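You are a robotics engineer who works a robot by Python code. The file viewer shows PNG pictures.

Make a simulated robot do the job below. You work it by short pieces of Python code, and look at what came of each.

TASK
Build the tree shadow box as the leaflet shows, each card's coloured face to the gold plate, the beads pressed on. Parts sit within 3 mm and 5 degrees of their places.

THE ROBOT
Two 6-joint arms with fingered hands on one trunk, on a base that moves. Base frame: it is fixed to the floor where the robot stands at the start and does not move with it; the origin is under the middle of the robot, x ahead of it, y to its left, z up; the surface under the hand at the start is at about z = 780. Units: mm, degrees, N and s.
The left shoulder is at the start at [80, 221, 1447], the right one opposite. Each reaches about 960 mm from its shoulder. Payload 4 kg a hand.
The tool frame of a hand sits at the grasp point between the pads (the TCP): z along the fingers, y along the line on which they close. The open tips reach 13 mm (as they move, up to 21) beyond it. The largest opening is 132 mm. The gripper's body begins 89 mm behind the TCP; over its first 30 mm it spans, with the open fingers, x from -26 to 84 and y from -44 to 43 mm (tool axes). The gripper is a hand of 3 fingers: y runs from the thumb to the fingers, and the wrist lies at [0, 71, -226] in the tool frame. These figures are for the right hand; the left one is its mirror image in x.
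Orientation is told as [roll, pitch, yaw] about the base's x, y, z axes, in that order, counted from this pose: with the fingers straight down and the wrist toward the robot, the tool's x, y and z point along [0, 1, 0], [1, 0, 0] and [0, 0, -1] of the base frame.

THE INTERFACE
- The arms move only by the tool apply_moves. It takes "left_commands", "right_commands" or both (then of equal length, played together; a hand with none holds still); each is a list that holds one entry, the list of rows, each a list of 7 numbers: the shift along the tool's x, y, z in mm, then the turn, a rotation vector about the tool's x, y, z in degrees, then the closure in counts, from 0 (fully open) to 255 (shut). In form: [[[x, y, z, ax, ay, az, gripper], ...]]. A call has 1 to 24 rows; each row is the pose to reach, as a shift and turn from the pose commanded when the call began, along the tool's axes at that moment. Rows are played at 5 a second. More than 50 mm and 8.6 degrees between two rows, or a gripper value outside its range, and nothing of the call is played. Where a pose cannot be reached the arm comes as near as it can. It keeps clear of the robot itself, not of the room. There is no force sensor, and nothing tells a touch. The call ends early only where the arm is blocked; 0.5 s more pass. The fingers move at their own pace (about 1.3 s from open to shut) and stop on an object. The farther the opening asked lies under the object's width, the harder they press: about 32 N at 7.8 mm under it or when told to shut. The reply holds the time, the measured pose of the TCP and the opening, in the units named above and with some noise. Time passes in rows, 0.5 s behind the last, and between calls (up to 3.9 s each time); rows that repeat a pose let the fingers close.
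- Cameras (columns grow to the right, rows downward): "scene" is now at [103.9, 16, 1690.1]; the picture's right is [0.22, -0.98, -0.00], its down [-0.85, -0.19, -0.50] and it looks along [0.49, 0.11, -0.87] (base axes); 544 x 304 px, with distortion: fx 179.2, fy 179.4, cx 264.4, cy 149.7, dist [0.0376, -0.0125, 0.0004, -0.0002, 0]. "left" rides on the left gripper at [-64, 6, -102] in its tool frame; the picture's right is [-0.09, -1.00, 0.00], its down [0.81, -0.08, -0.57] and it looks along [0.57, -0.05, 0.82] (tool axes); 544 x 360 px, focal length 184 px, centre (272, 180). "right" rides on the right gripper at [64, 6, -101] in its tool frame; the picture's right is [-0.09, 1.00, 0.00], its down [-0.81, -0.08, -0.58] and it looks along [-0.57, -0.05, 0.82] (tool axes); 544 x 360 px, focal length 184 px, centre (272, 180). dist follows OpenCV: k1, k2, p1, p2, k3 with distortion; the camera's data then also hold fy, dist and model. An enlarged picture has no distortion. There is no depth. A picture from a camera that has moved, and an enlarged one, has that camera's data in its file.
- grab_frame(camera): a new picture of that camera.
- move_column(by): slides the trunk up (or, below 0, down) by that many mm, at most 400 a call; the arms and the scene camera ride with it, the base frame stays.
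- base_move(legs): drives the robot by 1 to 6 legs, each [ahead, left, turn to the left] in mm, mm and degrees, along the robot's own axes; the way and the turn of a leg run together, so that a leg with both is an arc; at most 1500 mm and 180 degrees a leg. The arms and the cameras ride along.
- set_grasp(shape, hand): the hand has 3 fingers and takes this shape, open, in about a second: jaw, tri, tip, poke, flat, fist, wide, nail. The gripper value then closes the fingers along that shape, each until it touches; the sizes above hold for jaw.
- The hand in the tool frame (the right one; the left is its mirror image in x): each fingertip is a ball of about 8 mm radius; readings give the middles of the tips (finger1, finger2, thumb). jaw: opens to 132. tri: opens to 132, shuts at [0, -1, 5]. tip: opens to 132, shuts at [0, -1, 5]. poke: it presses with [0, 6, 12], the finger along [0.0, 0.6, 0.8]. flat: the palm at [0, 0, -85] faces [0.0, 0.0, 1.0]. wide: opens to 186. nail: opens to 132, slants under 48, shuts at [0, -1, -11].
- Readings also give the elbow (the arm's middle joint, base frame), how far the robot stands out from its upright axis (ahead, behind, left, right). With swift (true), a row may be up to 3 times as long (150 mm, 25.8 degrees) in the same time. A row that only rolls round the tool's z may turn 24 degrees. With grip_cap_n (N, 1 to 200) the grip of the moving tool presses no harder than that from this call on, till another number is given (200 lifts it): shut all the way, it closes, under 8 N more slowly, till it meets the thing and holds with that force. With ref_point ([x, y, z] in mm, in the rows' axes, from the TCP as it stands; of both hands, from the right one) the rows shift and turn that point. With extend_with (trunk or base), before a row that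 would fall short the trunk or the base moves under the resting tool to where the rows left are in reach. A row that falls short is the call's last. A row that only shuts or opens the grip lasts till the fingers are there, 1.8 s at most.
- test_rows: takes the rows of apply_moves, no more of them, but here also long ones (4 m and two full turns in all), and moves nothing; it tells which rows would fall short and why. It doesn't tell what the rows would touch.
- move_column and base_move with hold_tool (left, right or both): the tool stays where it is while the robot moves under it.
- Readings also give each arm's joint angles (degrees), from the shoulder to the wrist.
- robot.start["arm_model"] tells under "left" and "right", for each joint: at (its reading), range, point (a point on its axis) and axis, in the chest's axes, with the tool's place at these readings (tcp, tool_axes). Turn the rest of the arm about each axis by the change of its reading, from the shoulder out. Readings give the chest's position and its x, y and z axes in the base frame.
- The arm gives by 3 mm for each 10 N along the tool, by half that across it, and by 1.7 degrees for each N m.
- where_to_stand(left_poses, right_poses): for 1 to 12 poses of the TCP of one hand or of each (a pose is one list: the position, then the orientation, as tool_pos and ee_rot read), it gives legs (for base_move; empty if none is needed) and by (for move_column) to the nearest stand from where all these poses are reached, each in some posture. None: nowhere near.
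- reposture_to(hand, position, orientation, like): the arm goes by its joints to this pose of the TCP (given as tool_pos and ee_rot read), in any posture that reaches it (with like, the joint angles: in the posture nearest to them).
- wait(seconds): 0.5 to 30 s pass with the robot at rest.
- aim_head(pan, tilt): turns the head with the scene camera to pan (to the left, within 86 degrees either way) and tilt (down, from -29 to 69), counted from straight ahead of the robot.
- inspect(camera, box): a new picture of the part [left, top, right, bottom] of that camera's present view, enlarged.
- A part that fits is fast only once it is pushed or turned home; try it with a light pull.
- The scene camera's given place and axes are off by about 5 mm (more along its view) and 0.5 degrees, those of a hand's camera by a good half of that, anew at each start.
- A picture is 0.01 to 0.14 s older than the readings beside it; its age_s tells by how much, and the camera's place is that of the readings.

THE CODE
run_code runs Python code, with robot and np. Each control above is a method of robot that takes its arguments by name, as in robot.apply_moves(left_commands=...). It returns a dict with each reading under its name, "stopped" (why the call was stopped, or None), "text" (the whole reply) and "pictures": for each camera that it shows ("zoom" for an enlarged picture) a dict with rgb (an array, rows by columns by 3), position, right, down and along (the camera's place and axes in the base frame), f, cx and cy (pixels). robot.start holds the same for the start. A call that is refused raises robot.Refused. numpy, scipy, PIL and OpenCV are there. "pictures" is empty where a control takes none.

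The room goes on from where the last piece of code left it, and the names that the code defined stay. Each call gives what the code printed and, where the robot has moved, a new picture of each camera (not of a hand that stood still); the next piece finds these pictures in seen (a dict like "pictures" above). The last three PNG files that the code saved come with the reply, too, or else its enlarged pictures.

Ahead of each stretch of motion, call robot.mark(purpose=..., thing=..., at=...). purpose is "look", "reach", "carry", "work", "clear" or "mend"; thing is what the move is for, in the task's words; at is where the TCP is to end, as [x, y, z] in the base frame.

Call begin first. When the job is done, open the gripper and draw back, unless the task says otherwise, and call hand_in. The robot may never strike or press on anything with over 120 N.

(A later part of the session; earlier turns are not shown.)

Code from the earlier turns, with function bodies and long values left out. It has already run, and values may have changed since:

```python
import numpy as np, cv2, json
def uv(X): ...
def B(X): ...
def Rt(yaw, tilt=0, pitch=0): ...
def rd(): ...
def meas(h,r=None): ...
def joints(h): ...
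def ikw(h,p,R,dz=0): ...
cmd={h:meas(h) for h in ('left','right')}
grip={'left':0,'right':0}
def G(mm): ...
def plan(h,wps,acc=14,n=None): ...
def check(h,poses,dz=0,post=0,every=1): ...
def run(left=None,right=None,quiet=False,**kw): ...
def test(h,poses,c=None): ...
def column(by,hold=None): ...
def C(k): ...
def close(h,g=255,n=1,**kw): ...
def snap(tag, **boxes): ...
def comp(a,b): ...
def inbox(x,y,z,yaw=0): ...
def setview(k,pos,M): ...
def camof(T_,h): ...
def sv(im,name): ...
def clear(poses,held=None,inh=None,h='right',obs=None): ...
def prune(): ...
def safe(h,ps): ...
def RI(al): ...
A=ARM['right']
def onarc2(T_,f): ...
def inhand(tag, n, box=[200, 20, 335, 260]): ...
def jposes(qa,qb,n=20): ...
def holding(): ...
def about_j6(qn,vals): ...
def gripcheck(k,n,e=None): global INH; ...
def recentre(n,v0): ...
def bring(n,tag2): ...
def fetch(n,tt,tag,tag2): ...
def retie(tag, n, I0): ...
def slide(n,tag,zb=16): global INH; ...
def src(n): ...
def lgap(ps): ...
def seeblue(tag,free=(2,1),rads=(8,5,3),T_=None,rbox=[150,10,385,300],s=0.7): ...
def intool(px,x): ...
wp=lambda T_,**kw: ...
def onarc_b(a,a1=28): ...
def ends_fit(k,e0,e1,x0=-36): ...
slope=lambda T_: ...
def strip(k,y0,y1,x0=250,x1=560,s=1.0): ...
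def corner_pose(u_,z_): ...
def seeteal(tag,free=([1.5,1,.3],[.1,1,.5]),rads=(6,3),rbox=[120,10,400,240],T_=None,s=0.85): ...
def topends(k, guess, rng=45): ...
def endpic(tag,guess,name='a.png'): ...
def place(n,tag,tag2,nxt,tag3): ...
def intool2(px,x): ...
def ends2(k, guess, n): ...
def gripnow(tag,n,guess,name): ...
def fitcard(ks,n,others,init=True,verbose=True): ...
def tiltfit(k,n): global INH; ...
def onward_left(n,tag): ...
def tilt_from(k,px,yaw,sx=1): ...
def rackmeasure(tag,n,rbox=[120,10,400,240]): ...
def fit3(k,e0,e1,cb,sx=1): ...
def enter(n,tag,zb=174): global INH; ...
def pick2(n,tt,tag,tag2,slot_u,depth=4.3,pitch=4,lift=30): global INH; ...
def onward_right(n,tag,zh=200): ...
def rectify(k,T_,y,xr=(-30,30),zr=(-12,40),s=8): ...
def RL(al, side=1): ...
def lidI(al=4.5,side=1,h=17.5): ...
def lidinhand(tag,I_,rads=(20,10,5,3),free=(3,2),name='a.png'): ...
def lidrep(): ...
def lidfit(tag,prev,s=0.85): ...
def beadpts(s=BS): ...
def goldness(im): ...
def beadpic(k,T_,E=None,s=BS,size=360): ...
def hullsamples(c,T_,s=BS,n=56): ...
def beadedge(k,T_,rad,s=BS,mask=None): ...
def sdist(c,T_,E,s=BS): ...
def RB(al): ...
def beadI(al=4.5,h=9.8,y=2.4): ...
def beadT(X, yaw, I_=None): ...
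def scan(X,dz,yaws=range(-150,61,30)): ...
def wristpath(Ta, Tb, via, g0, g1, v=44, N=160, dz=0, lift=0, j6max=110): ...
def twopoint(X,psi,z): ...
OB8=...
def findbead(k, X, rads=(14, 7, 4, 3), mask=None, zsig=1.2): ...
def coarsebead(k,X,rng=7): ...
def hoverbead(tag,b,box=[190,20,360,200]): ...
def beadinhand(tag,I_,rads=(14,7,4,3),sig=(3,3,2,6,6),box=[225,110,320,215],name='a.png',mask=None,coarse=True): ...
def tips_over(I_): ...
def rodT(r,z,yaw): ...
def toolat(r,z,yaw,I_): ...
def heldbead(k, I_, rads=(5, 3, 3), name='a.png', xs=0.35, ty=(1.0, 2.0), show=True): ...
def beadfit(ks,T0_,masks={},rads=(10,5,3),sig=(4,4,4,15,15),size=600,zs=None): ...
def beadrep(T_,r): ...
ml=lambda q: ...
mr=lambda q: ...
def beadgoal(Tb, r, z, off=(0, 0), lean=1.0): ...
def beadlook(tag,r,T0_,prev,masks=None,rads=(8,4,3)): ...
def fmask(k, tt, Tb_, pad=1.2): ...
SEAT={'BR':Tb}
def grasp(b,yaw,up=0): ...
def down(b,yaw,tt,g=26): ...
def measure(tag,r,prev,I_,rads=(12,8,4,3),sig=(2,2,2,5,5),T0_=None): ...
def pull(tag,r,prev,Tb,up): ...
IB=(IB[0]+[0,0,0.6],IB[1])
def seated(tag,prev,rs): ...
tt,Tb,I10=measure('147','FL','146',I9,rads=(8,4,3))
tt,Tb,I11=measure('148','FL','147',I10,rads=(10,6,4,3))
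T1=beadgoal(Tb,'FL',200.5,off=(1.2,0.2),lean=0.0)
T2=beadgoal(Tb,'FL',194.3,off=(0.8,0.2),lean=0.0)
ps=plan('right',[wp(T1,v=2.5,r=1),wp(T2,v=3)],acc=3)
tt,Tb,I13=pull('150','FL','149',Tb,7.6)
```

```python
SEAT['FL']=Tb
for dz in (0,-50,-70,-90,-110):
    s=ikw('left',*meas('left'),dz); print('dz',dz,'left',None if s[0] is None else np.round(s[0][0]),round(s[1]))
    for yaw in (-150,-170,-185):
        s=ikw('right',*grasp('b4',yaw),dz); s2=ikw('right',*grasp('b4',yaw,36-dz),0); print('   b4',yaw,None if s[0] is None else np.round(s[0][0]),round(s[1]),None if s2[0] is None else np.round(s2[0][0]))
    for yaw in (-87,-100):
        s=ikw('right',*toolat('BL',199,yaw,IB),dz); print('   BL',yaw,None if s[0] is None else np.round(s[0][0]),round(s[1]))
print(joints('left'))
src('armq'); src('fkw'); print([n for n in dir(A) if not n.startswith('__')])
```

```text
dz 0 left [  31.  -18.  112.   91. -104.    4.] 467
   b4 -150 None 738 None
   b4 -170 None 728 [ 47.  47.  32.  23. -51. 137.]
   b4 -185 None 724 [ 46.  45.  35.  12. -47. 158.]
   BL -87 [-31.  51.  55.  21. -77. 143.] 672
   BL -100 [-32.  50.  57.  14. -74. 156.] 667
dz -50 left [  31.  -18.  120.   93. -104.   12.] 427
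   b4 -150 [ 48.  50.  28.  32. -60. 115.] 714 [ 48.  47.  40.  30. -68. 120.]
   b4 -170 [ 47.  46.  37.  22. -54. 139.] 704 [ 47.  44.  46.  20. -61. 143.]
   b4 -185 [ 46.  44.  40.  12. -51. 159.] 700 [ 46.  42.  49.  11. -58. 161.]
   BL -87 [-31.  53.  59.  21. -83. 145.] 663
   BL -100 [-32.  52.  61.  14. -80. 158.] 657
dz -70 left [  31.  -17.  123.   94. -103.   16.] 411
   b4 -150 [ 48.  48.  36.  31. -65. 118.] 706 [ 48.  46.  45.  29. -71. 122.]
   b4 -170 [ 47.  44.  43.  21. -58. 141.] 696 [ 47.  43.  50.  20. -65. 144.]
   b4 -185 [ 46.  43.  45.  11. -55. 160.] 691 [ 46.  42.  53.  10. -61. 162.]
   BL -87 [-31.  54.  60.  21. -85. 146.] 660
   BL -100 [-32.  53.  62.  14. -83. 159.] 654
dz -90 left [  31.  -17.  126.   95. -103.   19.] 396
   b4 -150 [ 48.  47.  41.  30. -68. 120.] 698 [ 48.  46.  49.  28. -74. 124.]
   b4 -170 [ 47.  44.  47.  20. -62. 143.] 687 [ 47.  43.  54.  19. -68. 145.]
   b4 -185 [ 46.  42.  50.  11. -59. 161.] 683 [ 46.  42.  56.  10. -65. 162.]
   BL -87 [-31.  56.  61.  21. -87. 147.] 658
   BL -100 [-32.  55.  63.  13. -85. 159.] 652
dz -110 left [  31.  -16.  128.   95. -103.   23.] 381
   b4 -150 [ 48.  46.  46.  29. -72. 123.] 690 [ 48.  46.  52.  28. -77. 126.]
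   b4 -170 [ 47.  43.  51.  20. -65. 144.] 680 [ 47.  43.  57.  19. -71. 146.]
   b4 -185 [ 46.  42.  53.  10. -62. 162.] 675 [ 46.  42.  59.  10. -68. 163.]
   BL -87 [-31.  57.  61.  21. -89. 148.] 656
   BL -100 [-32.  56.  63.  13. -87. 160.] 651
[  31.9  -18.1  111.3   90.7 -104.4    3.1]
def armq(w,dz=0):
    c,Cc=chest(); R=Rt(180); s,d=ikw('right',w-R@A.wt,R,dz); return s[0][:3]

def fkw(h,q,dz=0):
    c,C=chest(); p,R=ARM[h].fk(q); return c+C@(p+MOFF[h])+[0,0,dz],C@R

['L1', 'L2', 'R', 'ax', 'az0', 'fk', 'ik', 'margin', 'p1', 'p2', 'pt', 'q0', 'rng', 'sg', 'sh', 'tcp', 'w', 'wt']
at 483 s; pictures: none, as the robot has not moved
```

```python
Y4=-168; OB8['beadFL']=([419,764,780],[438,784,1016]); OB8['stand']=([727,-700,780],[899,-241,1200]); OB8['bracket']=([780,60,1345],[899,100,1480])
Th=grasp('b4',Y4,36+70); p_,R_=cmd['right']; g_=grip['right']; grip['right']=G(26)
ps=plan('right',[dict(p=p_+[0,0,42],g=G(30),v=22,r=16),dict(p=B([430,680,1068]),R=Rt(-93,0,5),g=G(34),v=44,r=50),dict(p=B([540,430,1040]),R=Rt(-118,0,5),v=48,r=110),dict(p=B([740,60,940]),R=Rt(-158,0,5),v=48,r=80),wp(Th,v=42)],acc=12); grip['right']=g_
print(len(ps)); check('right',ps); clear(ps[2:],obs=OB8); print(min(lgap(ps))); test('right',ps)
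```

```text
25
0 [ 426  773 1024] tilt 5 wrist [ 438  719 1254] low 1010 d 628 ([-39, 43, 71, 19, -83, 154], 18.0)
1 [ 426  773 1041] tilt 5 wrist [ 438  719 1272] low 1028 d 624 ([-39, 44, 72, 19, -85, 155], 17.3)
2 [ 426  760 1061] tilt 4 wrist [ 436  701 1290] low 1048 d 604 ([-38, 43, 78, 19, -88, 156], 15.9)
3 [ 428  722 1064] tilt 1 wrist [ 431  649 1289] low 1051 d 557 ([-36, 36, 91, 19, -90, 158], 14.3)
4 [ 435  679 1066] tilt 4 wrist [ 430  593 1286] low 1051 d 510 ([-33, 29, 102, 20, -91, 159], 13.1)
5 [ 450  635 1063] tilt 5 wrist [ 438  546 1282] low 1048 d 478 ([-29, 25, 109, 20, -93, 160], 12.3)
6 [ 468  593 1058] tilt 5 wrist [ 450  504 1277] low 1043 d 455 ([-25, 21, 114, 20, -94, 160], 12.0)
7 [ 487  550 1053] tilt 5 wrist [ 462  463 1272] low 1038 d 435 ([-20, 18, 118, 21, -95, 160], 12.2)
8 [ 506  507 1048] tilt 5 wrist [ 475  422 1267] low 1033 d 420 ([-14, 15, 121, 22, -95, 159], 12.8)
9 [ 526  465 1042] tilt 5 wrist [ 488  383 1261] low 1027 d 410 ([-8, 13, 123, 23, -96, 158], 13.9)
10 [ 546  423 1035] tilt 5 wrist [ 502  344 1254] low 1020 d 406 ([-2, 12, 124, 24, -95, 157], 15.4)
11 [ 567  382 1026] tilt 5 wrist [ 517  306 1245] low 1011 d 408 ([4, 10, 123, 25, -94, 155], 17.1)
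12 [ 588  341 1016] tilt 5 wrist [ 533  270 1235] low 1001 d 416 ([10, 10, 122, 26, -93, 153], 19.0)
13 [ 610  301 1005] tilt 5 wrist [ 549  234 1224] low 990 d 428 ([15, 10, 119, 26, -92, 151], 21.0)
14 [632 261 994] tilt 5 wrist [ 566  198 1213] low 979 d 444 ([21, 11, 116, 27, -90, 149], 22.8)
15 [653 220 983] tilt 5 wrist [ 583  163 1202] low 968 d 464 ([26, 12, 112, 27, -88, 148], 24.4)
16 [675 180 972] tilt 5 wrist [ 601  128 1191] low 957 d 486 ([30, 14, 107, 28, -85, 146], 25.8)
17 [697 140 962] tilt 5 wrist [ 619   94 1181] low 946 d 511 ([34, 17, 102, 27, -82, 145], 27.0)
18 [718 100 951] tilt 5 wrist [ 638   60 1170] low 936 d 539 ([38, 20, 96, 27, -79, 144], 27.9)
19 [738  61 940] tilt 4 wrist [ 660   28 1161] low 925 d 569 ([41, 24, 88, 26, -77, 143], 28.5)
20 [757  24 929] tilt 2 wrist [ 684   -2 1153] low 916 d 602 ([43, 28, 79, 25, -74, 143], 29.0)
21 [774 -11 919] tilt 1 wrist [ 710  -30 1147] low 907 d 635 ([45, 34, 69, 23, -71, 143], 29.4)
22 [786 -36 912] tilt 3 wrist [ 729  -51 1142] low 899 d 661 ([46, 39, 59, 22, -68, 142], 29.8)
23 [793 -52 908] tilt 5 wrist [ 741  -63 1138] low 894 d 676 ([47, 42, 53, 21, -66, 142], 30.2)
24 [795 -57 906] tilt 5 wrist [ 745  -68 1137] low 892 d 682 ([47, 44, 50, 21, -65, 142], 30.3)
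{'lidtop': (44, 4), 'handle': (20, 1), 'leaf': (90, 8), 'wall': (27, 22), 'holders': (130, 17), 'rails': (104, 20), 'beadFR': (32, 3), 'beadBR': (29, 5), 'beadFL': (29, 0), 'stand': (91, 22)}
40
every row is in reach
right fingertips at the last pose, as now bent (base frame): [[743.0, -264.0, 905.0], [746.0, -241.0, 905.0], [767.0, -254.0, 904.0]]
at 483 s; pictures: scene
```

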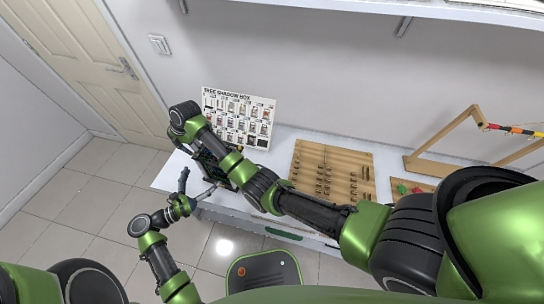

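```python
robot.mark(purpose='clear',thing='bead',at=[float(x) for x in p_+[0,0,42]])
close('right',G(26),grip_cap_n=8,quiet=True); print(rd()['right_opening'])
ps=plan('right',[dict(p=p_+[0,0,42],g=G(30),v=24,r=16),dict(p=B([430,680,1068]),R=Rt(-93,0,5),g=G(34),v=47,r=50),dict(p=B([540,430,1040]),R=Rt(-118,0,5),v=49,r=110),dict(p=B([740,60,940]),R=Rt(-158,0,5),v=49,r=80),wp(Th,v=46)],acc=13)
print(len(ps)); clear(ps[2:],obs=OB8); safe('right',ps)
robot.mark(purpose='reach',thing='bead',at=[float(x) for x in grasp('b4',Y4)[0]])
r=run(right=ps)
if not r['stopped']:
    column(-70,'left')
    k,tt,pic=hoverbead('151','b4')
    sv(pic,'a.png')
```

```text
25.2
24
{'lidtop': (44, 3), 'handle': (20, 1), 'leaf': (87, 8), 'wall': (27, 21), 'holders': (130, 16), 'rails': (104, 19), 'beadFR': (33, 3), 'beadBR': (34, 4), 'beadFL': (30, 0), 'stand': (91, 21)}
right uv [796.88 -58.87 908.6 ] err [ 1.51 -1.75  2.56] rot err [-0.06 -0.22 -0.29] open 33.8 q [ 46.8  43.6  50.6  20.8 -65.3 141.9]
t 489.8 chest z 1399.6 stopped None
left uv [ 341.2   689.31 1009.9 ] err [ 3.31  0.1  -0.1 ] rot err [ 0.11  0.09 -0.1 ] open 131.9 q [  31.9  -17.6  122.3   93.7 -103.9   15. ]
right uv [796.17 -58.13 837.9 ] err [ 0.81 -1.    1.86] rot err [-0.06 -0.22 -0.29] open 33.8 q [ 46.8  43.4  50.7  20.8 -65.2 141.9]
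t 491.8 chest z 1329.7 stopped None
seen at [793.47 -55.4  784.88] n 56 med 0.31 tool [794.9  -60.52 838.42] off [-0.47 -3.4   2.38]
at 492 s; pictures: scene, right, a.png
```

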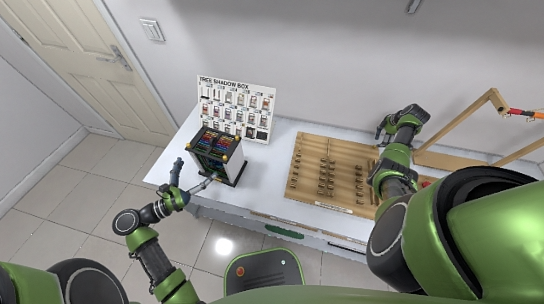

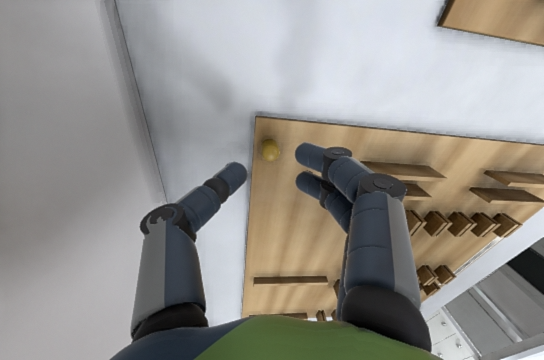

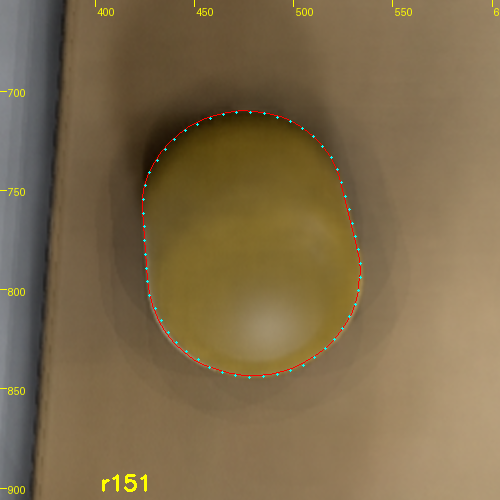

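```python
tt=(tt[0]-np.array([0,0,1.5])-tt[1]@np.array([1.2,0.0,0]),tt[1])
down('b4',Y4,tt)
I5=beadinhand('152',IB,sig=(3,3,2,1,0.5))
c=C('r152'); snap('152b',right=[150,60,400,260]); setview('r152b',*camof(cmd['right'],'right')); c=C('r152b'); Tb_=comp(cmd['right'],I5); sv(c['rgb'],'b.png')
```

```text
right uv [797.29 -54.43 802.1 ] err [1.21 0.47 2.95] rot err [-0.06 -0.22 -0.29] open 26.5 q [ 46.4  44.2  43.1  21.9 -58.7 139.5]
t 494.0 chest z 1329.7 stopped None
152 bead mid in hand [0.77 3.72 6.31] tilt [ 5.54 -0.  ] n 56 med 0.34
at 494 s; pictures: scene, right, a.png, b.png
```

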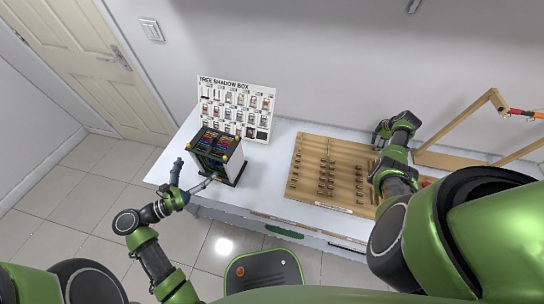

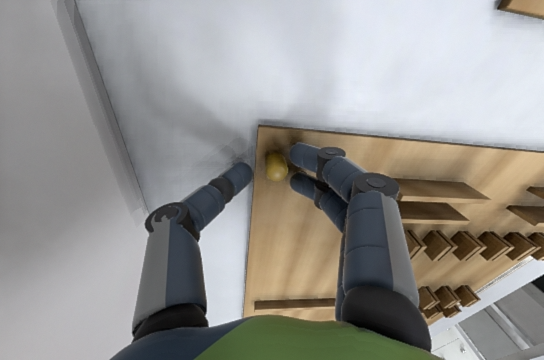

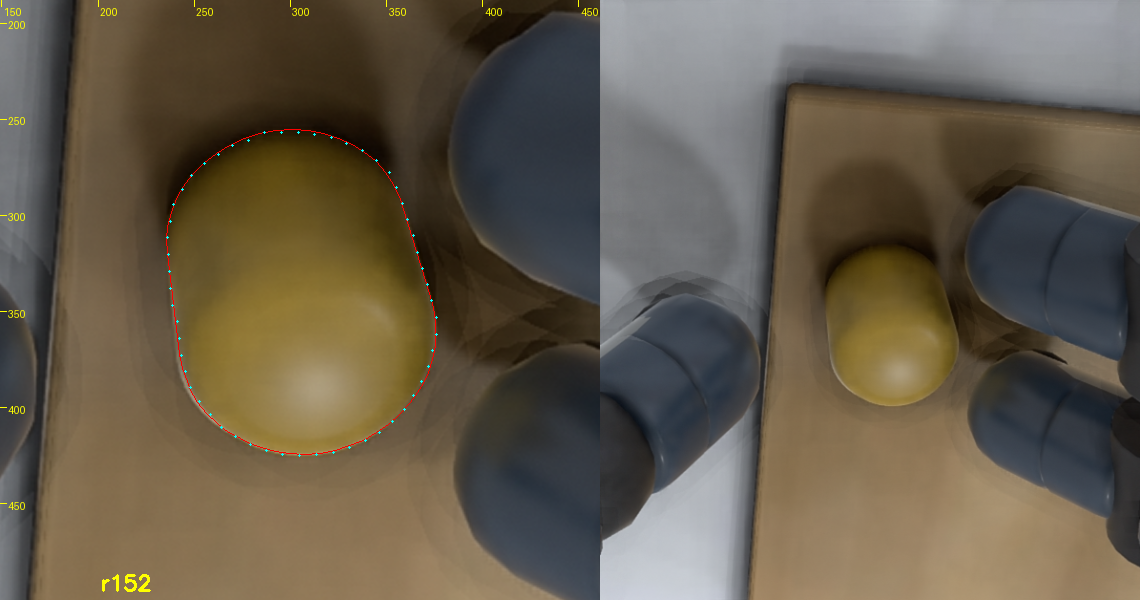

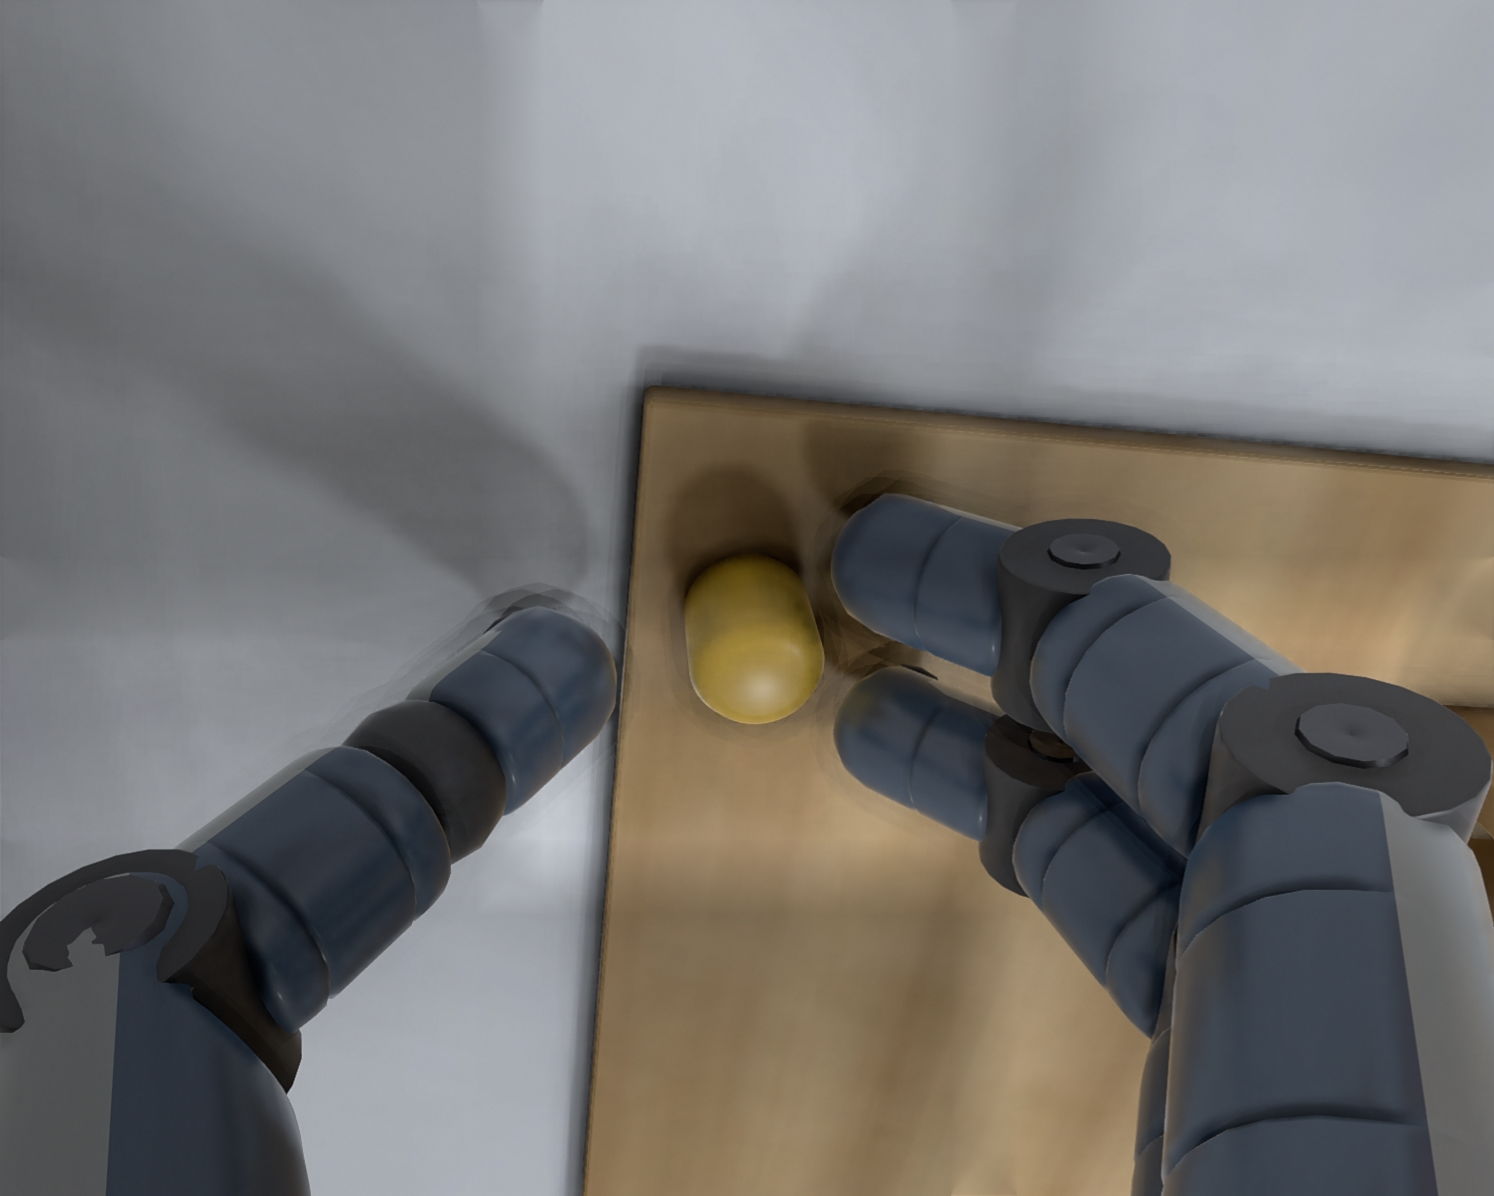

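```python
p_,R_=cmd['right']; Tg=(p_+R_@np.array([0.7,0.8,0.0]),R_)
run(right=[(Tg[0],Tg[1],grip['right']),(Tg[0],Tg[1],255)],grip_cap_n=8)
print(rd()['right_fingertips'])
prune(); snap('153',right=[225,110,320,215]); Ib,pa=heldbead('r153',beadI(5,9.8,3.0),rads=(10,6,3,3),ty=(0,2)); print(tips_over(Ib))
INH=Ib; Tp=cmd['right']
Th=toolat('BL',227,-92,Ib); Th=(Th[0]+B([-2,-1.5,0]),Th[1])
ps=plan('right',[dict(p=Tp[0]+[0,0,14],v=10,r=8),dict(p=Tp[0]+B([-55,70,100]),R=Rt(-158,0,5),v=44,r=70),dict(p=B([580,440,1045]),R=Rt(-115,0,3),v=48,r=110),dict(p=B([548,680,1066]),R=Rt(-98,0,4),v=47,r=50),wp(Th,v=32)],acc=11)
print(len(ps)); check('right',ps); clear(ps[2:],obs=OB8); print(min(lgap(ps))); test('right',ps)
```

```text
right uv [795.72 -56.38 801.2 ] err [ 0.28 -0.63  1.98] rot err [-0.06 -0.22 -0.29] open 7.9 q [ 46.6  43.9  43.8  21.9 -59.1 139.5]
t 495.5 chest z 1329.7 stopped None
[[12.0, 10.8, 4.1], [-12.2, 11.7, 5.0], [-0.2, -10.2, 2.6]]
r153 mid [0.11 3.11 5.57] tilt [5.77 0.5 ] n 28 med 0.23
[3.9 3.3 3.4]
25
0 [795 -56 805] tilt 5 wrist [ 746  -66 1036] low 792 d 692 ([47, 44, 45, 22, -60, 140], 32.2)
1 [792 -52 818] tilt 4 wrist [ 741  -64 1049] low 805 d 682 ([46, 42, 50, 22, -63, 141], 31.4)
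2 [782 -38 835] tilt 2 wrist [ 723  -54 1064] low 822 d 657 ([46, 37, 61, 23, -68, 141], 31.1)
3 [766 -18 859] tilt 0 wrist [ 697  -41 1085] low 846 d 623 ([46, 32, 73, 25, -73, 141], 31.1)
4 [747  10 886] tilt 3 wrist [ 670  -21 1108] low 873 d 584 ([45, 28, 84, 27, -79, 141], 30.8)
5 [730  45 908] tilt 5 wrist [ 649    7 1128] low 894 d 550 ([43, 25, 93, 29, -83, 142], 30.0)
6 [714  85 924] tilt 5 wrist [ 636   42 1143] low 910 d 523 ([40, 22, 99, 29, -87, 143], 28.1)
7 [698 127 938] tilt 4 wrist [ 624   79 1158] low 924 d 499 ([36, 21, 105, 29, -90, 145], 24.6)
8 [682 169 952] tilt 4 wrist [ 612  116 1172] low 938 d 478 ([31, 20, 109, 29, -93, 147], 21.5)
9 [667 210 966] tilt 4 wrist [ 601  153 1187] low 953 d 460 ([27, 19, 113, 29, -96, 149], 18.7)
10 [651 252 981] tilt 4 wrist [ 591  190 1201] low 967 d 446 ([22, 19, 116, 28, -99, 151], 16.2)
11 [635 293 995] tilt 4 wrist [ 580  228 1216] low 981 d 435 ([16, 20, 118, 28, -101, 152], 13.9)
12 [ 620  335 1009] tilt 3 wrist [ 570  266 1230] low 995 d 429 ([11, 21, 119, 27, -103, 154], 11.8)
13 [ 605  377 1022] tilt 3 wrist [ 560  305 1244] low 1009 d 428 ([6, 23, 120, 27, -105, 156], 10.3)
14 [ 592  420 1034] tilt 3 wrist [ 553  346 1256] low 1020 d 433 ([0, 25, 118, 26, -105, 157], 9.6)
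15 [ 581  464 1043] tilt 3 wrist [ 547  387 1265] low 1030 d 445 ([-5, 27, 116, 25, -105, 158], 9.9)
16 [ 572  508 1050] tilt 3 wrist [ 543  429 1272] low 1037 d 463 ([-10, 30, 112, 24, -104, 159], 11.1)
17 [ 565  553 1055] tilt 3 wrist [ 540  472 1276] low 1041 d 486 ([-14, 33, 107, 23, -102, 159], 13.2)
18 [ 559  598 1059] tilt 4 wrist [ 539  515 1280] low 1045 d 512 ([-18, 37, 102, 23, -99, 158], 13.8)
19 [ 553  643 1062] tilt 4 wrist [ 537  559 1283] low 1049 d 541 ([-22, 40, 95, 22, -96, 157], 14.8)
20 [ 546  683 1061] tilt 2 wrist [ 536  604 1284] low 1048 d 574 ([-25, 44, 87, 21, -94, 156], 16.1)
21 [ 540  717 1055] tilt 1 wrist [ 534  648 1282] low 1042 d 607 ([-28, 49, 78, 20, -92, 154], 17.5)
22 [ 534  742 1048] tilt 3 wrist [ 532  684 1278] low 1035 d 635 ([-30, 53, 69, 19, -90, 153], 18.7)
23 [ 531  757 1044] tilt 5 wrist [ 531  706 1275] low 1031 d 652 ([-31, 55, 63, 18, -88, 152], 19.6)
24 [ 530  762 1042] tilt 6 wrist [ 530  714 1274] low 1029 d 658 ([-32, 56, 60, 18, -87, 152], 19.9)
{'lidtop': (27, 22), 'handle': (34, 19), 'leaf': (53, 12), 'wall': (49, 0), 'holders': (99, 2), 'rails': (54, 0), 'beadFR': (116, 17), 'beadBR': (34, 16), 'beadFL': (73, 22), 'stand': (109, 0)}
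141
every row is in reach
right fingertips at the last pose, as now bent (base frame): [[717.0, 593.0, 1038.0], [694.0, 599.0, 1038.0], [712.0, 617.0, 1038.0]]
at 496 s; pictures: scene, right, a.png
```

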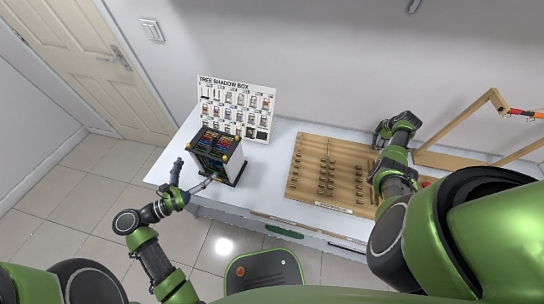

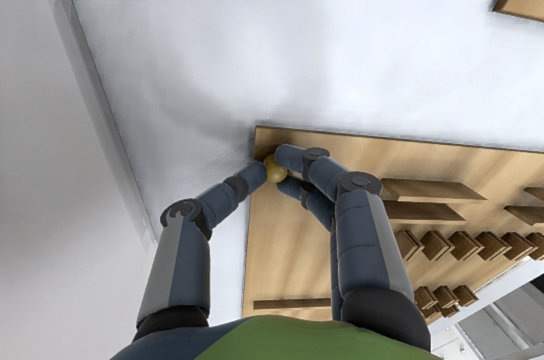

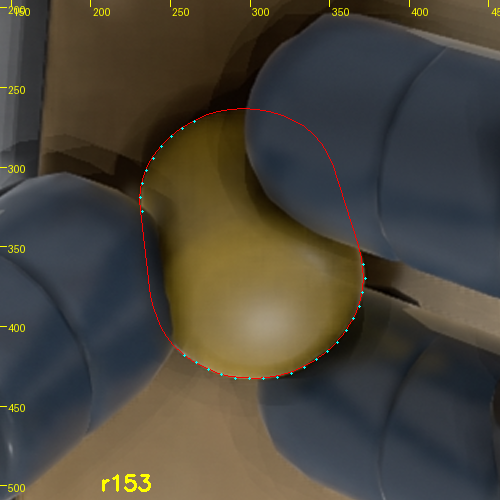

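```python
ps=plan('right',[dict(p=Tp[0]+[0,0,14],v=11,r=8),dict(p=Tp[0]+B([-55,70,100]),R=Rt(-158,0,5),v=46,r=70),dict(p=B([580,440,1045]),R=Rt(-115,0,3),v=49,r=110),dict(p=B([548,680,1066]),R=Rt(-98,0,4),v=49,r=50),wp(Th,v=36)],acc=11.8)
print(len(ps)); clear(ps[2:],obs=OB8); safe('right',ps); assert len(ps)<=24
robot.mark(purpose='carry',thing='bead',at=[float(x) for x in toolat('BL',199,-92,Ib)[0]])
run(right=ps); print(rd()['right_fingertips'],uv(np.array(rd()['right_elbow'])))
tt,Tb,I9=measure('154','BL','150',Ib)
```

```text
24
{'lidtop': (27, 21), 'handle': (33, 18), 'leaf': (52, 12), 'wall': (51, 0), 'holders': (99, 1), 'rails': (53, 0), 'beadFR': (116, 17), 'beadBR': (35, 15), 'beadFL': (73, 21), 'stand': (112, 0)}
right uv [ 535.03  766.74 1043.2 ] err [5.19 5.08 1.03] rot err [-0.33  0.11 -0.24] open 7.9 q [-31.3  57.7  58.1  17.7 -86.4 151.7]
t 501.5 chest z 1329.4 stopped None
[[12.0, 10.8, 4.1], [-11.5, 11.0, 4.9], [-0.2, -10.2, 2.6]] [ 354.14  445.88 1164.1 ]
r154/base n=23 in=18 med=0.75 | r154/wL n=65 in=43 med=0.70 | r154/wR n=53 in=50 med=0.38 | r154/lid n=68 in=45 med=0.74
r154 [-0.85  1.48 -0.5  -0.12  0.12 -0.01]
true tool off [3.82 3.68 1.3 ] left cam moved [ 0.21 -0.14 -0.1 ]
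{'l154': (18, np.float64(0.15)), 'r154': (23, np.float64(0.28))} sd [0.03 0.02 0.03 0.24 0.3 ]
BL bead bottom vs rod (box axes) [  1.72   2.44 228.08] lean x,y [-0.28  1.94]
in hand [0.29 2.66 5.78] [4.24 0.79] [3.9 3.5 4. ]
at 502 s; pictures: scene, right, a.png
```

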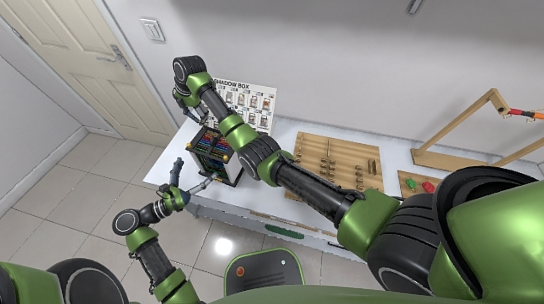

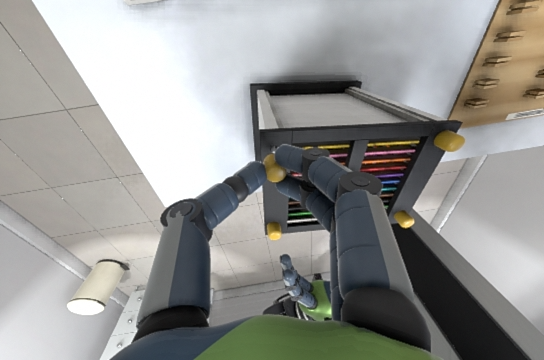

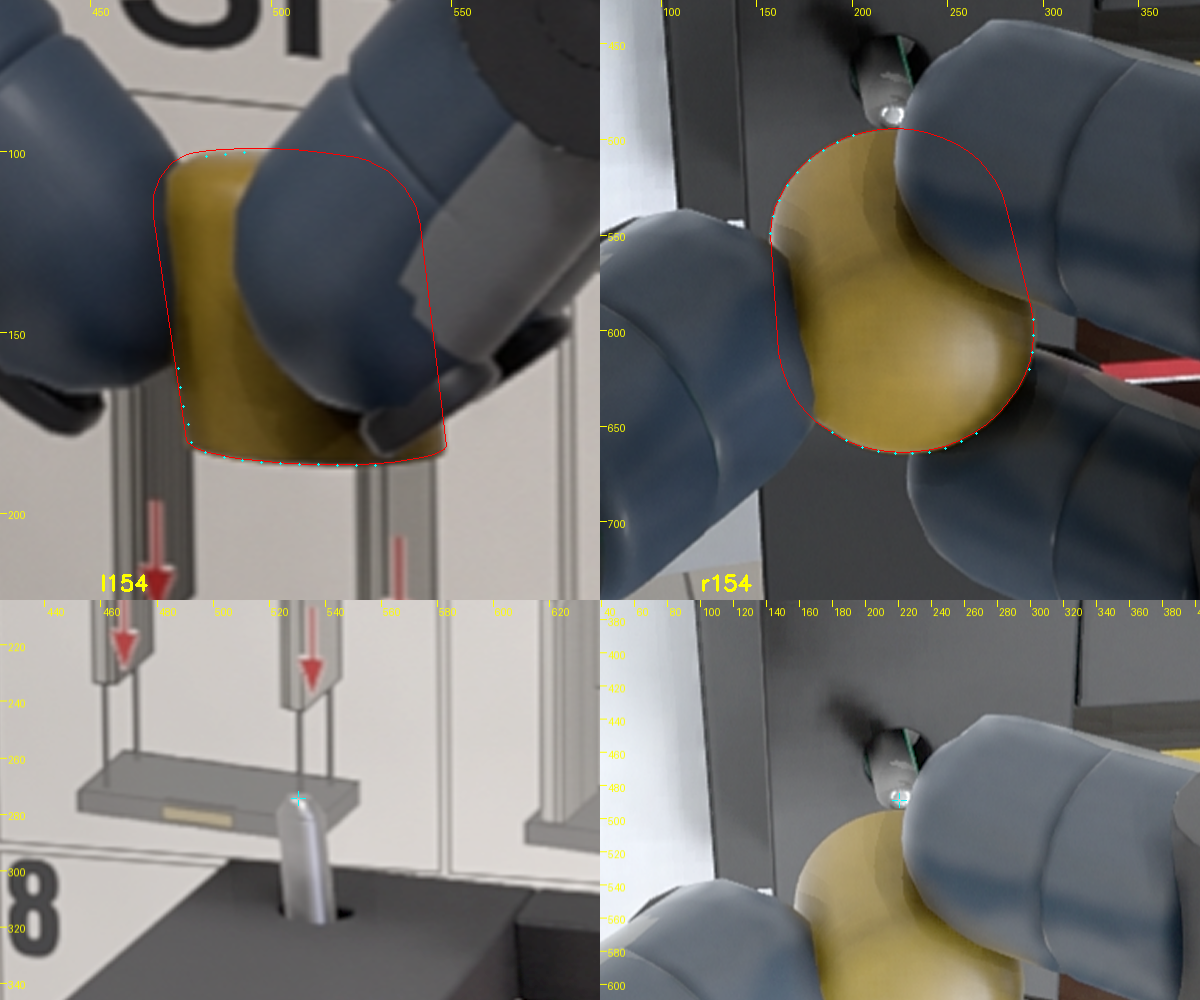

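```python
Tg=beadgoal(Tb,'BL',211.8,off=(0.0,-0.4),lean=0.9)
ps=plan('right',[wp(Tg,v=9)],acc=6); print(len(ps)); safe('right',ps)
run(right=ps); print(rd()['right_fingertips'])
tt,Tb,I10=measure('155','BL','154',I9,rads=(8,4,3))
```

```text
4
right uv [ 533.17  760.69 1025.9 ] err [5.36 2.08 0.01] rot err [-0.29  0.2  -0.35] open 7.9 q [-30.8  54.3  61.6  18.8 -85.2 151.3]
t 502.6 chest z 1329.4 stopped None
[[12.0, 10.8, 4.1], [-11.5, 11.0, 4.9], [-0.2, -10.2, 2.6]]
r155/base n=24 in=16 med=0.45 | r155/wL n=56 in=38 med=0.44 | r155/wR n=52 in=45 med=0.38 | r155/lid n=66 in=44 med=0.69
r155 [ 0.7   1.2   0.66 -0.04  0.12 -0.08]
true tool off [3.81 1.56 0.85] left cam moved [ 0.08 -0.01  0.  ]
{'l155': (19, np.float64(0.36)), 'r155': (24, np.float64(0.36))} sd [0.03 0.02 0.03 0.25 0.29]
BL bead bottom vs rod (box axes) [  0.31  -2.33 211.26] lean x,y [-0.33 -0.5 ]
in hand [0.31 2.65 5.76] [4.91 1.15] [3.9 3.6 3.9]
at 503 s; pictures: scene, right, a.png
```

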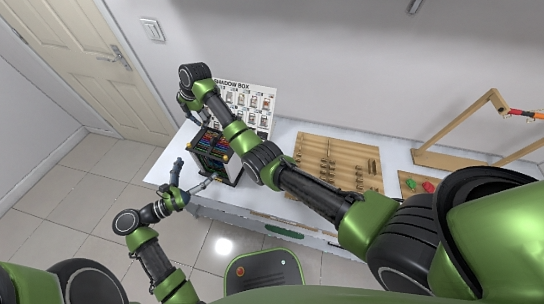

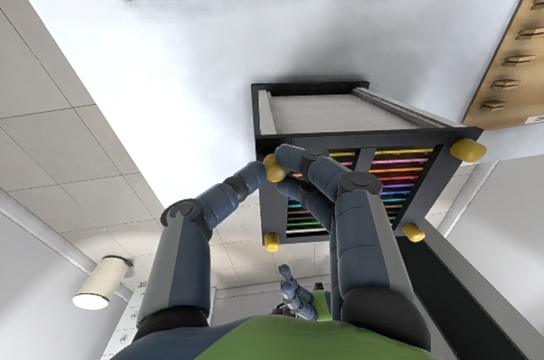

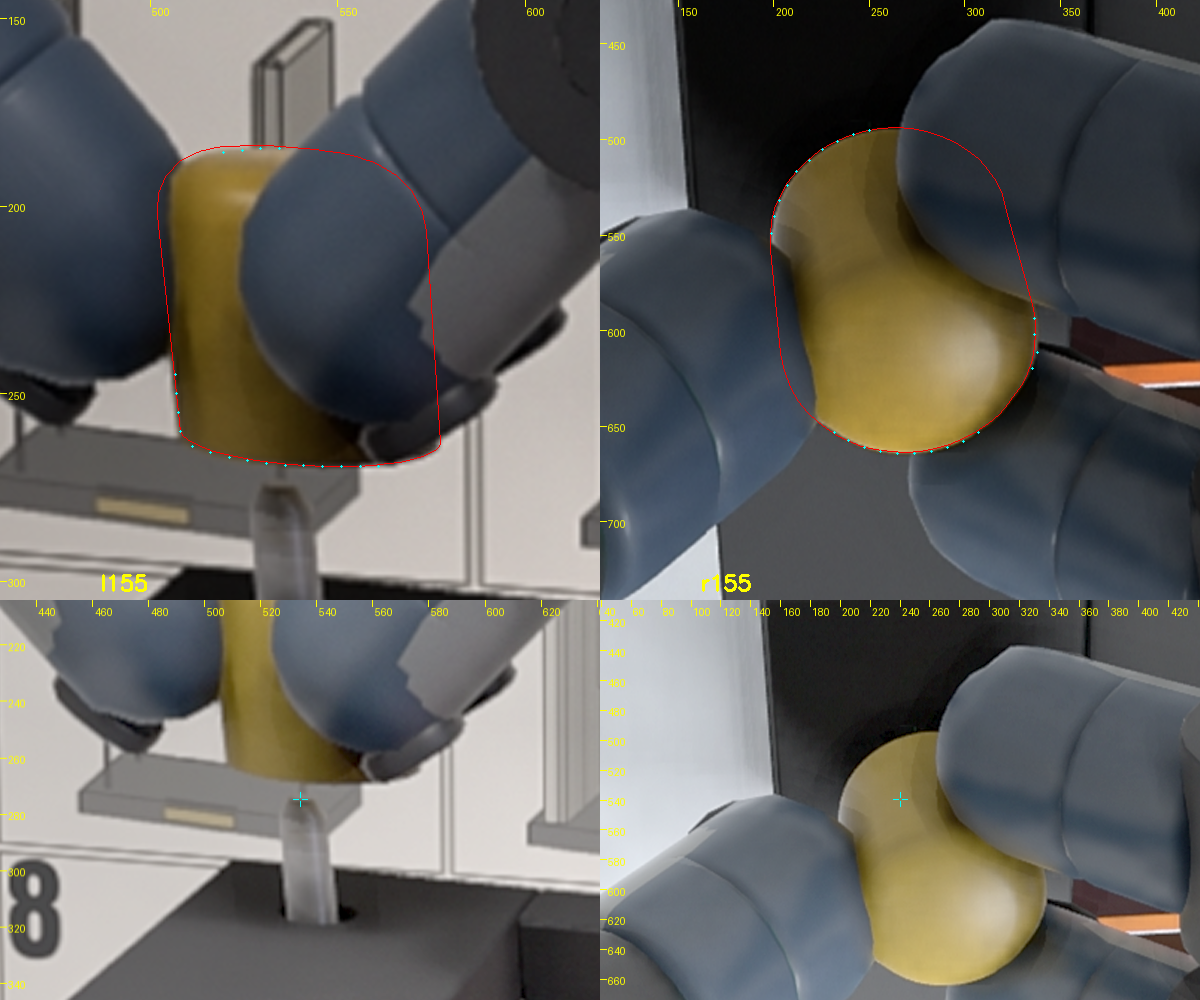

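```python
Tg=beadgoal(Tb,'BL',210.3,off=(0.5,-0.5),lean=0.0)
ps=plan('right',[wp(Tg,v=2)],acc=2.5); print(len(ps)); safe('right',ps)
run(right=ps); print(rd()['right_fingertips'])
tt,Tb,I10=measure('156','BL','155',I10,rads=(8,4,3))
```

```text
2
right uv [ 534.27  763.66 1024.1 ] err [ 6.06  3.25 -0.83] rot err [-0.29  0.2  -0.35] open 7.9 q [-30.9  54.5  61.   18.8 -84.7 151.2]
t 503.4 chest z 1329.4 stopped None
[[12.0, 10.8, 4.1], [-11.5, 11.0, 4.9], [-0.2, -10.2, 2.6]]
r156/base n=23 in=17 med=0.48 | r156/wL n=59 in=42 med=0.66 | r156/wR n=52 in=39 med=0.48 | r156/lid n=65 in=40 med=0.70
r156 [ 2.03  0.69  0.31 -0.05  0.11 -0.06]
true tool off [ 3.61  1.48 -0.23] left cam moved [-0.11  0.01 -0.01]
{'l156': (20, np.float64(0.25)), 'r156': (23, np.float64(0.25))} sd [0.02 0.02 0.03 0.23 0.3 ]
BL bead bottom vs rod (box axes) [  0.42  -0.64 209.3 ] lean x,y [-0.74 -0.83]
in hand [0.34 2.75 5.7 ] [5.23 1.56] [3.8 3.7 3.7]
at 503 s; pictures: scene, a.png
```

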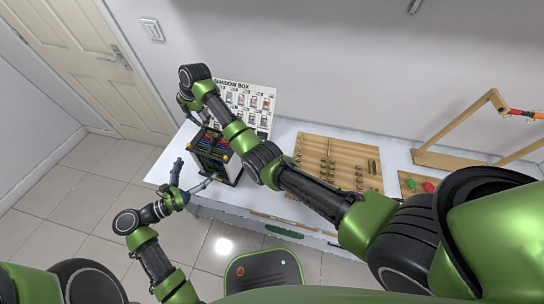

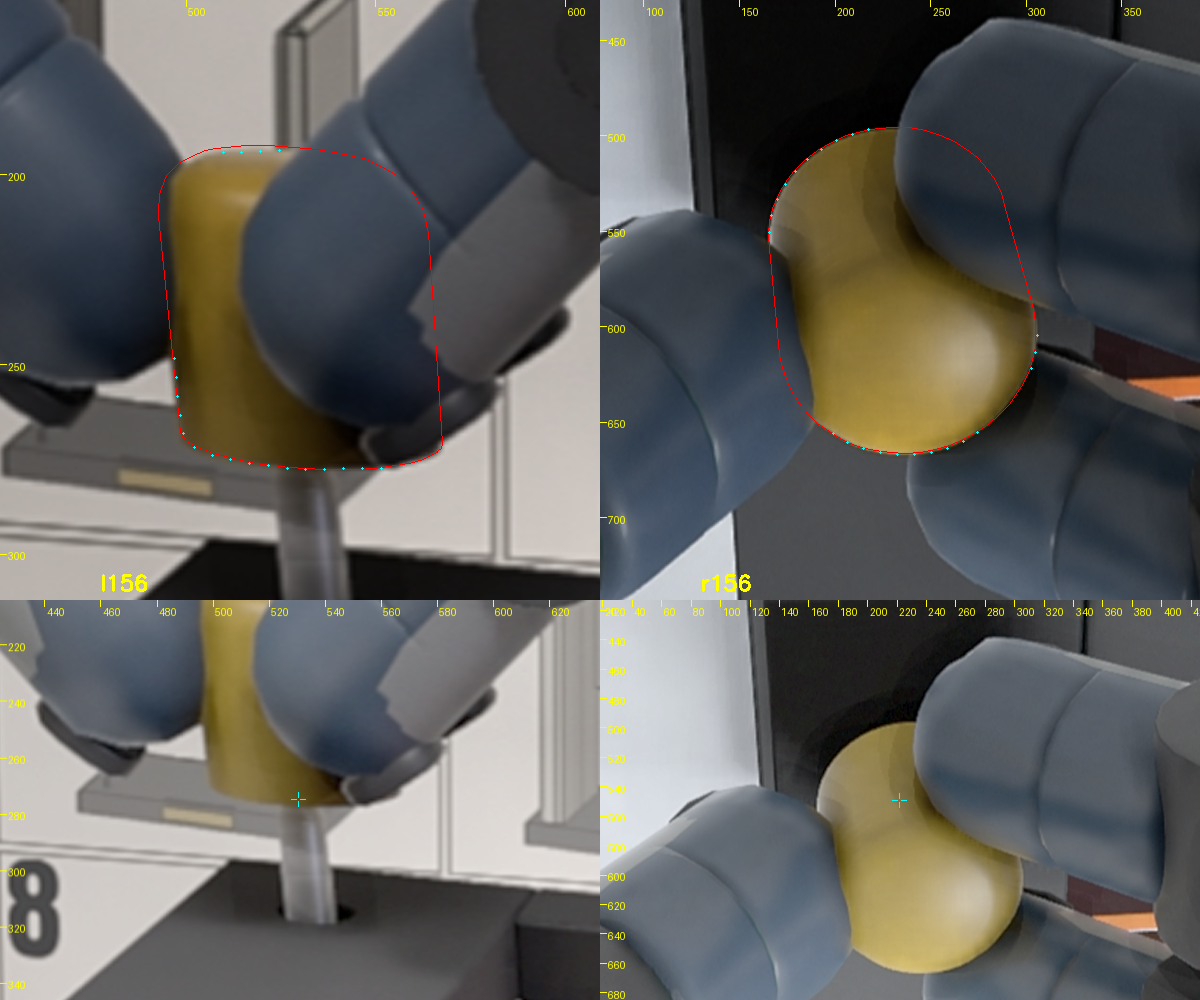

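```python
T1=beadgoal(Tb,'BL',208,off=(0.55,-0.1),lean=0.0); T2=beadgoal(Tb,'BL',203.5,off=(0.55,-0.05),lean=0.0)
ps=plan('right',[wp(T1,v=2,r=0.6),wp(T2,v=3)],acc=2.5); print(len(ps)); safe('right',ps)
run(right=ps); print(rd()['right_fingertips'])
tt,Tb,I11=measure('157','BL','156',I10,rads=(10,6,4,3))
```

```text
4
right uv [ 534.69  763.25 1018.9 ] err [ 6.27  2.27 -0.23] rot err [-0.39  0.1  -0.24] open 8.0 q [-30.9  54.3  60.5  18.8 -84.1 151. ]
t 504.5 chest z 1329.4 stopped None
[[12.0, 10.8, 4.1], [-11.5, 11.0, 4.9], [-0.2, -10.2, 2.6]]
r157/base n=22 in=16 med=0.50 | r157/wL n=60 in=42 med=0.73 | r157/wR n=51 in=38 med=0.49 | r157/lid n=66 in=49 med=0.53
r157 [ 1.37  0.81  0.28  0.    0.18 -0.03]
true tool off [3.66 1.91 0.79] left cam moved [ 0.03  0.01 -0.02]
{'l157': (20, np.float64(0.65)), 'r157': (22, np.float64(0.27))} sd [0.03 0.02 0.03 0.27 0.34]
BL bead bottom vs rod (box axes) [  0.59   0.34 204.4 ] lean x,y [-1.52 -0.9 ]
in hand [0.25 2.79 5.82] [5.24 2.33] [3.8 3.9 3.8]
at 505 s; pictures: scene, right, a.png
```

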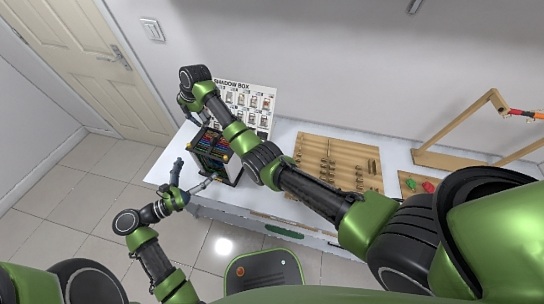

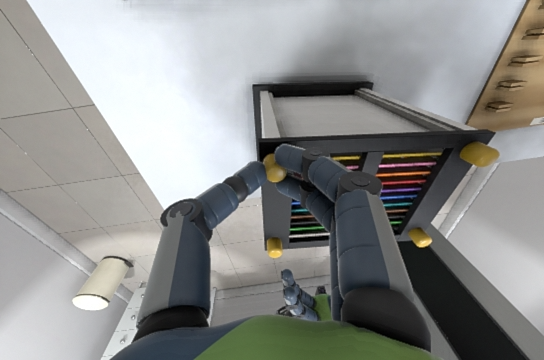

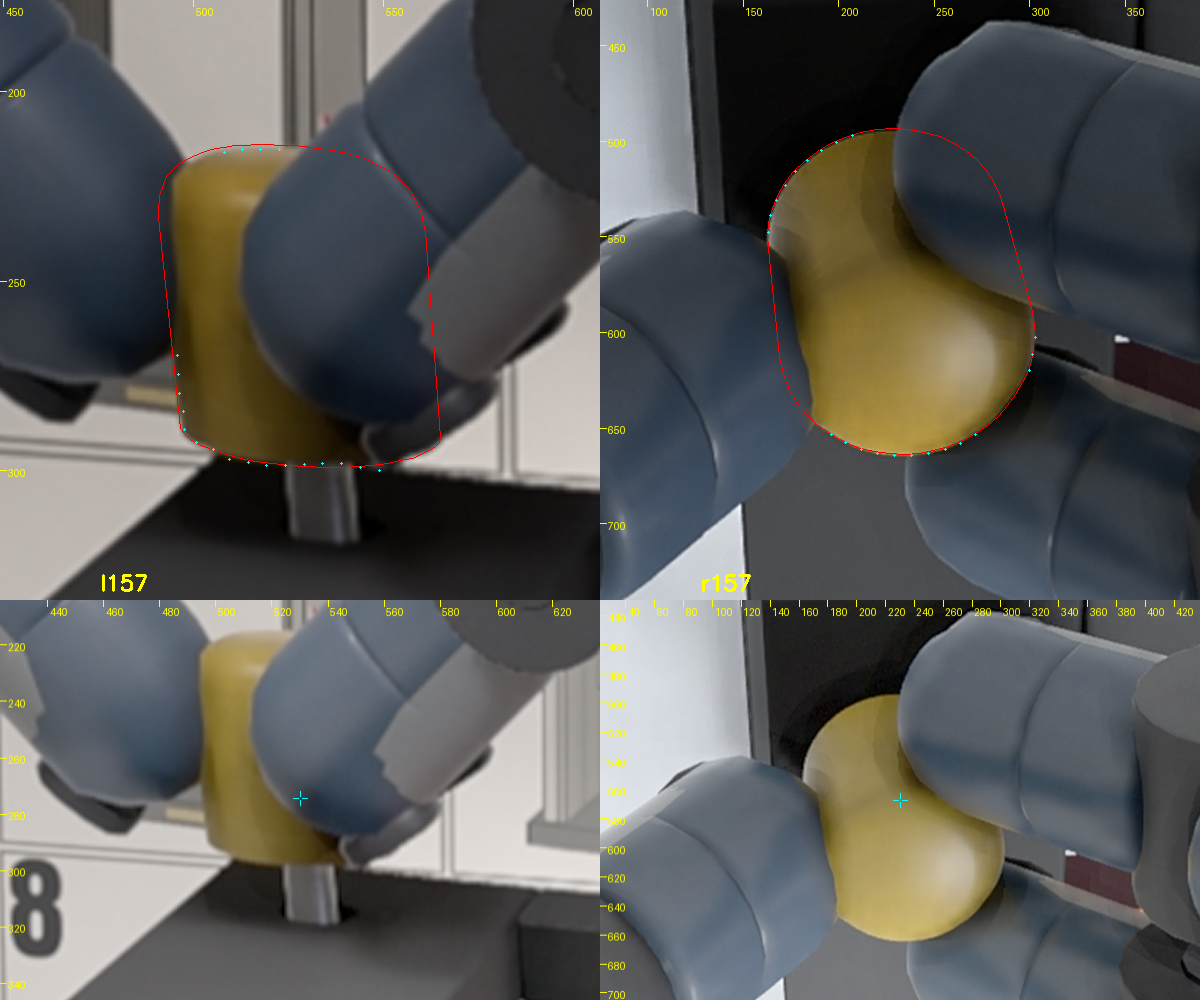

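```python
T1=beadgoal(Tb,'BL',201,off=(0.9,0.35),lean=0.0); T2=beadgoal(Tb,'BL',194.3,off=(0.6,0.35),lean=0.0)
robot.mark(purpose='work',thing='bead',at=[float(x) for x in T2[0]])
ps=plan('right',[wp(T1,v=2.5,r=1),wp(T2,v=3)],acc=3); print(len(ps)); safe('right',ps)
run(right=ps,grip_cap_n=14); print(rd()['right_fingertips'])
tt,Tb,I12=measure('158','BL','157',I11,rads=(10,6,4,3),T0_=inbox(52.6,82.3,199.3))
```

```text
5
right uv [ 534.2   763.54 1012.5 ] err [5.78 2.55 3.47] rot err [-0.29  0.1  -0.24] open 7.7 q [-30.9  54.   59.8  18.9 -83.1 150.7]
t 505.7 chest z 1331.1 stopped None
[[12.0, 10.8, 4.1], [-12.3, 8.7, 3.0], [-0.1, -9.9, 2.4]]
r158/base n=22 in=13 med=0.52 | r158/wL n=60 in=45 med=0.66 | r158/wR n=50 in=40 med=0.43 | r158/lid n=65 in=44 med=0.60
r158 [ 0.35  1.74  1.23 -0.03  0.14 -0.03]
true tool off [3.73 1.84 4.64] left cam moved [-0.57 -0.4   0.24]
{'l158': (14, np.float64(0.25)), 'r158': (19, np.float64(0.25))} sd [0.03 0.02 0.04 0.3  0.37]
BL bead bottom vs rod (box axes) [  0.53   0.25 199.24] lean x,y [-0.89 -1.32]
in hand [0.19 2.98 4.74] [5.73 1.47] [2.9 4.5 2.9]
at 506 s; pictures: scene, right, a.png
```

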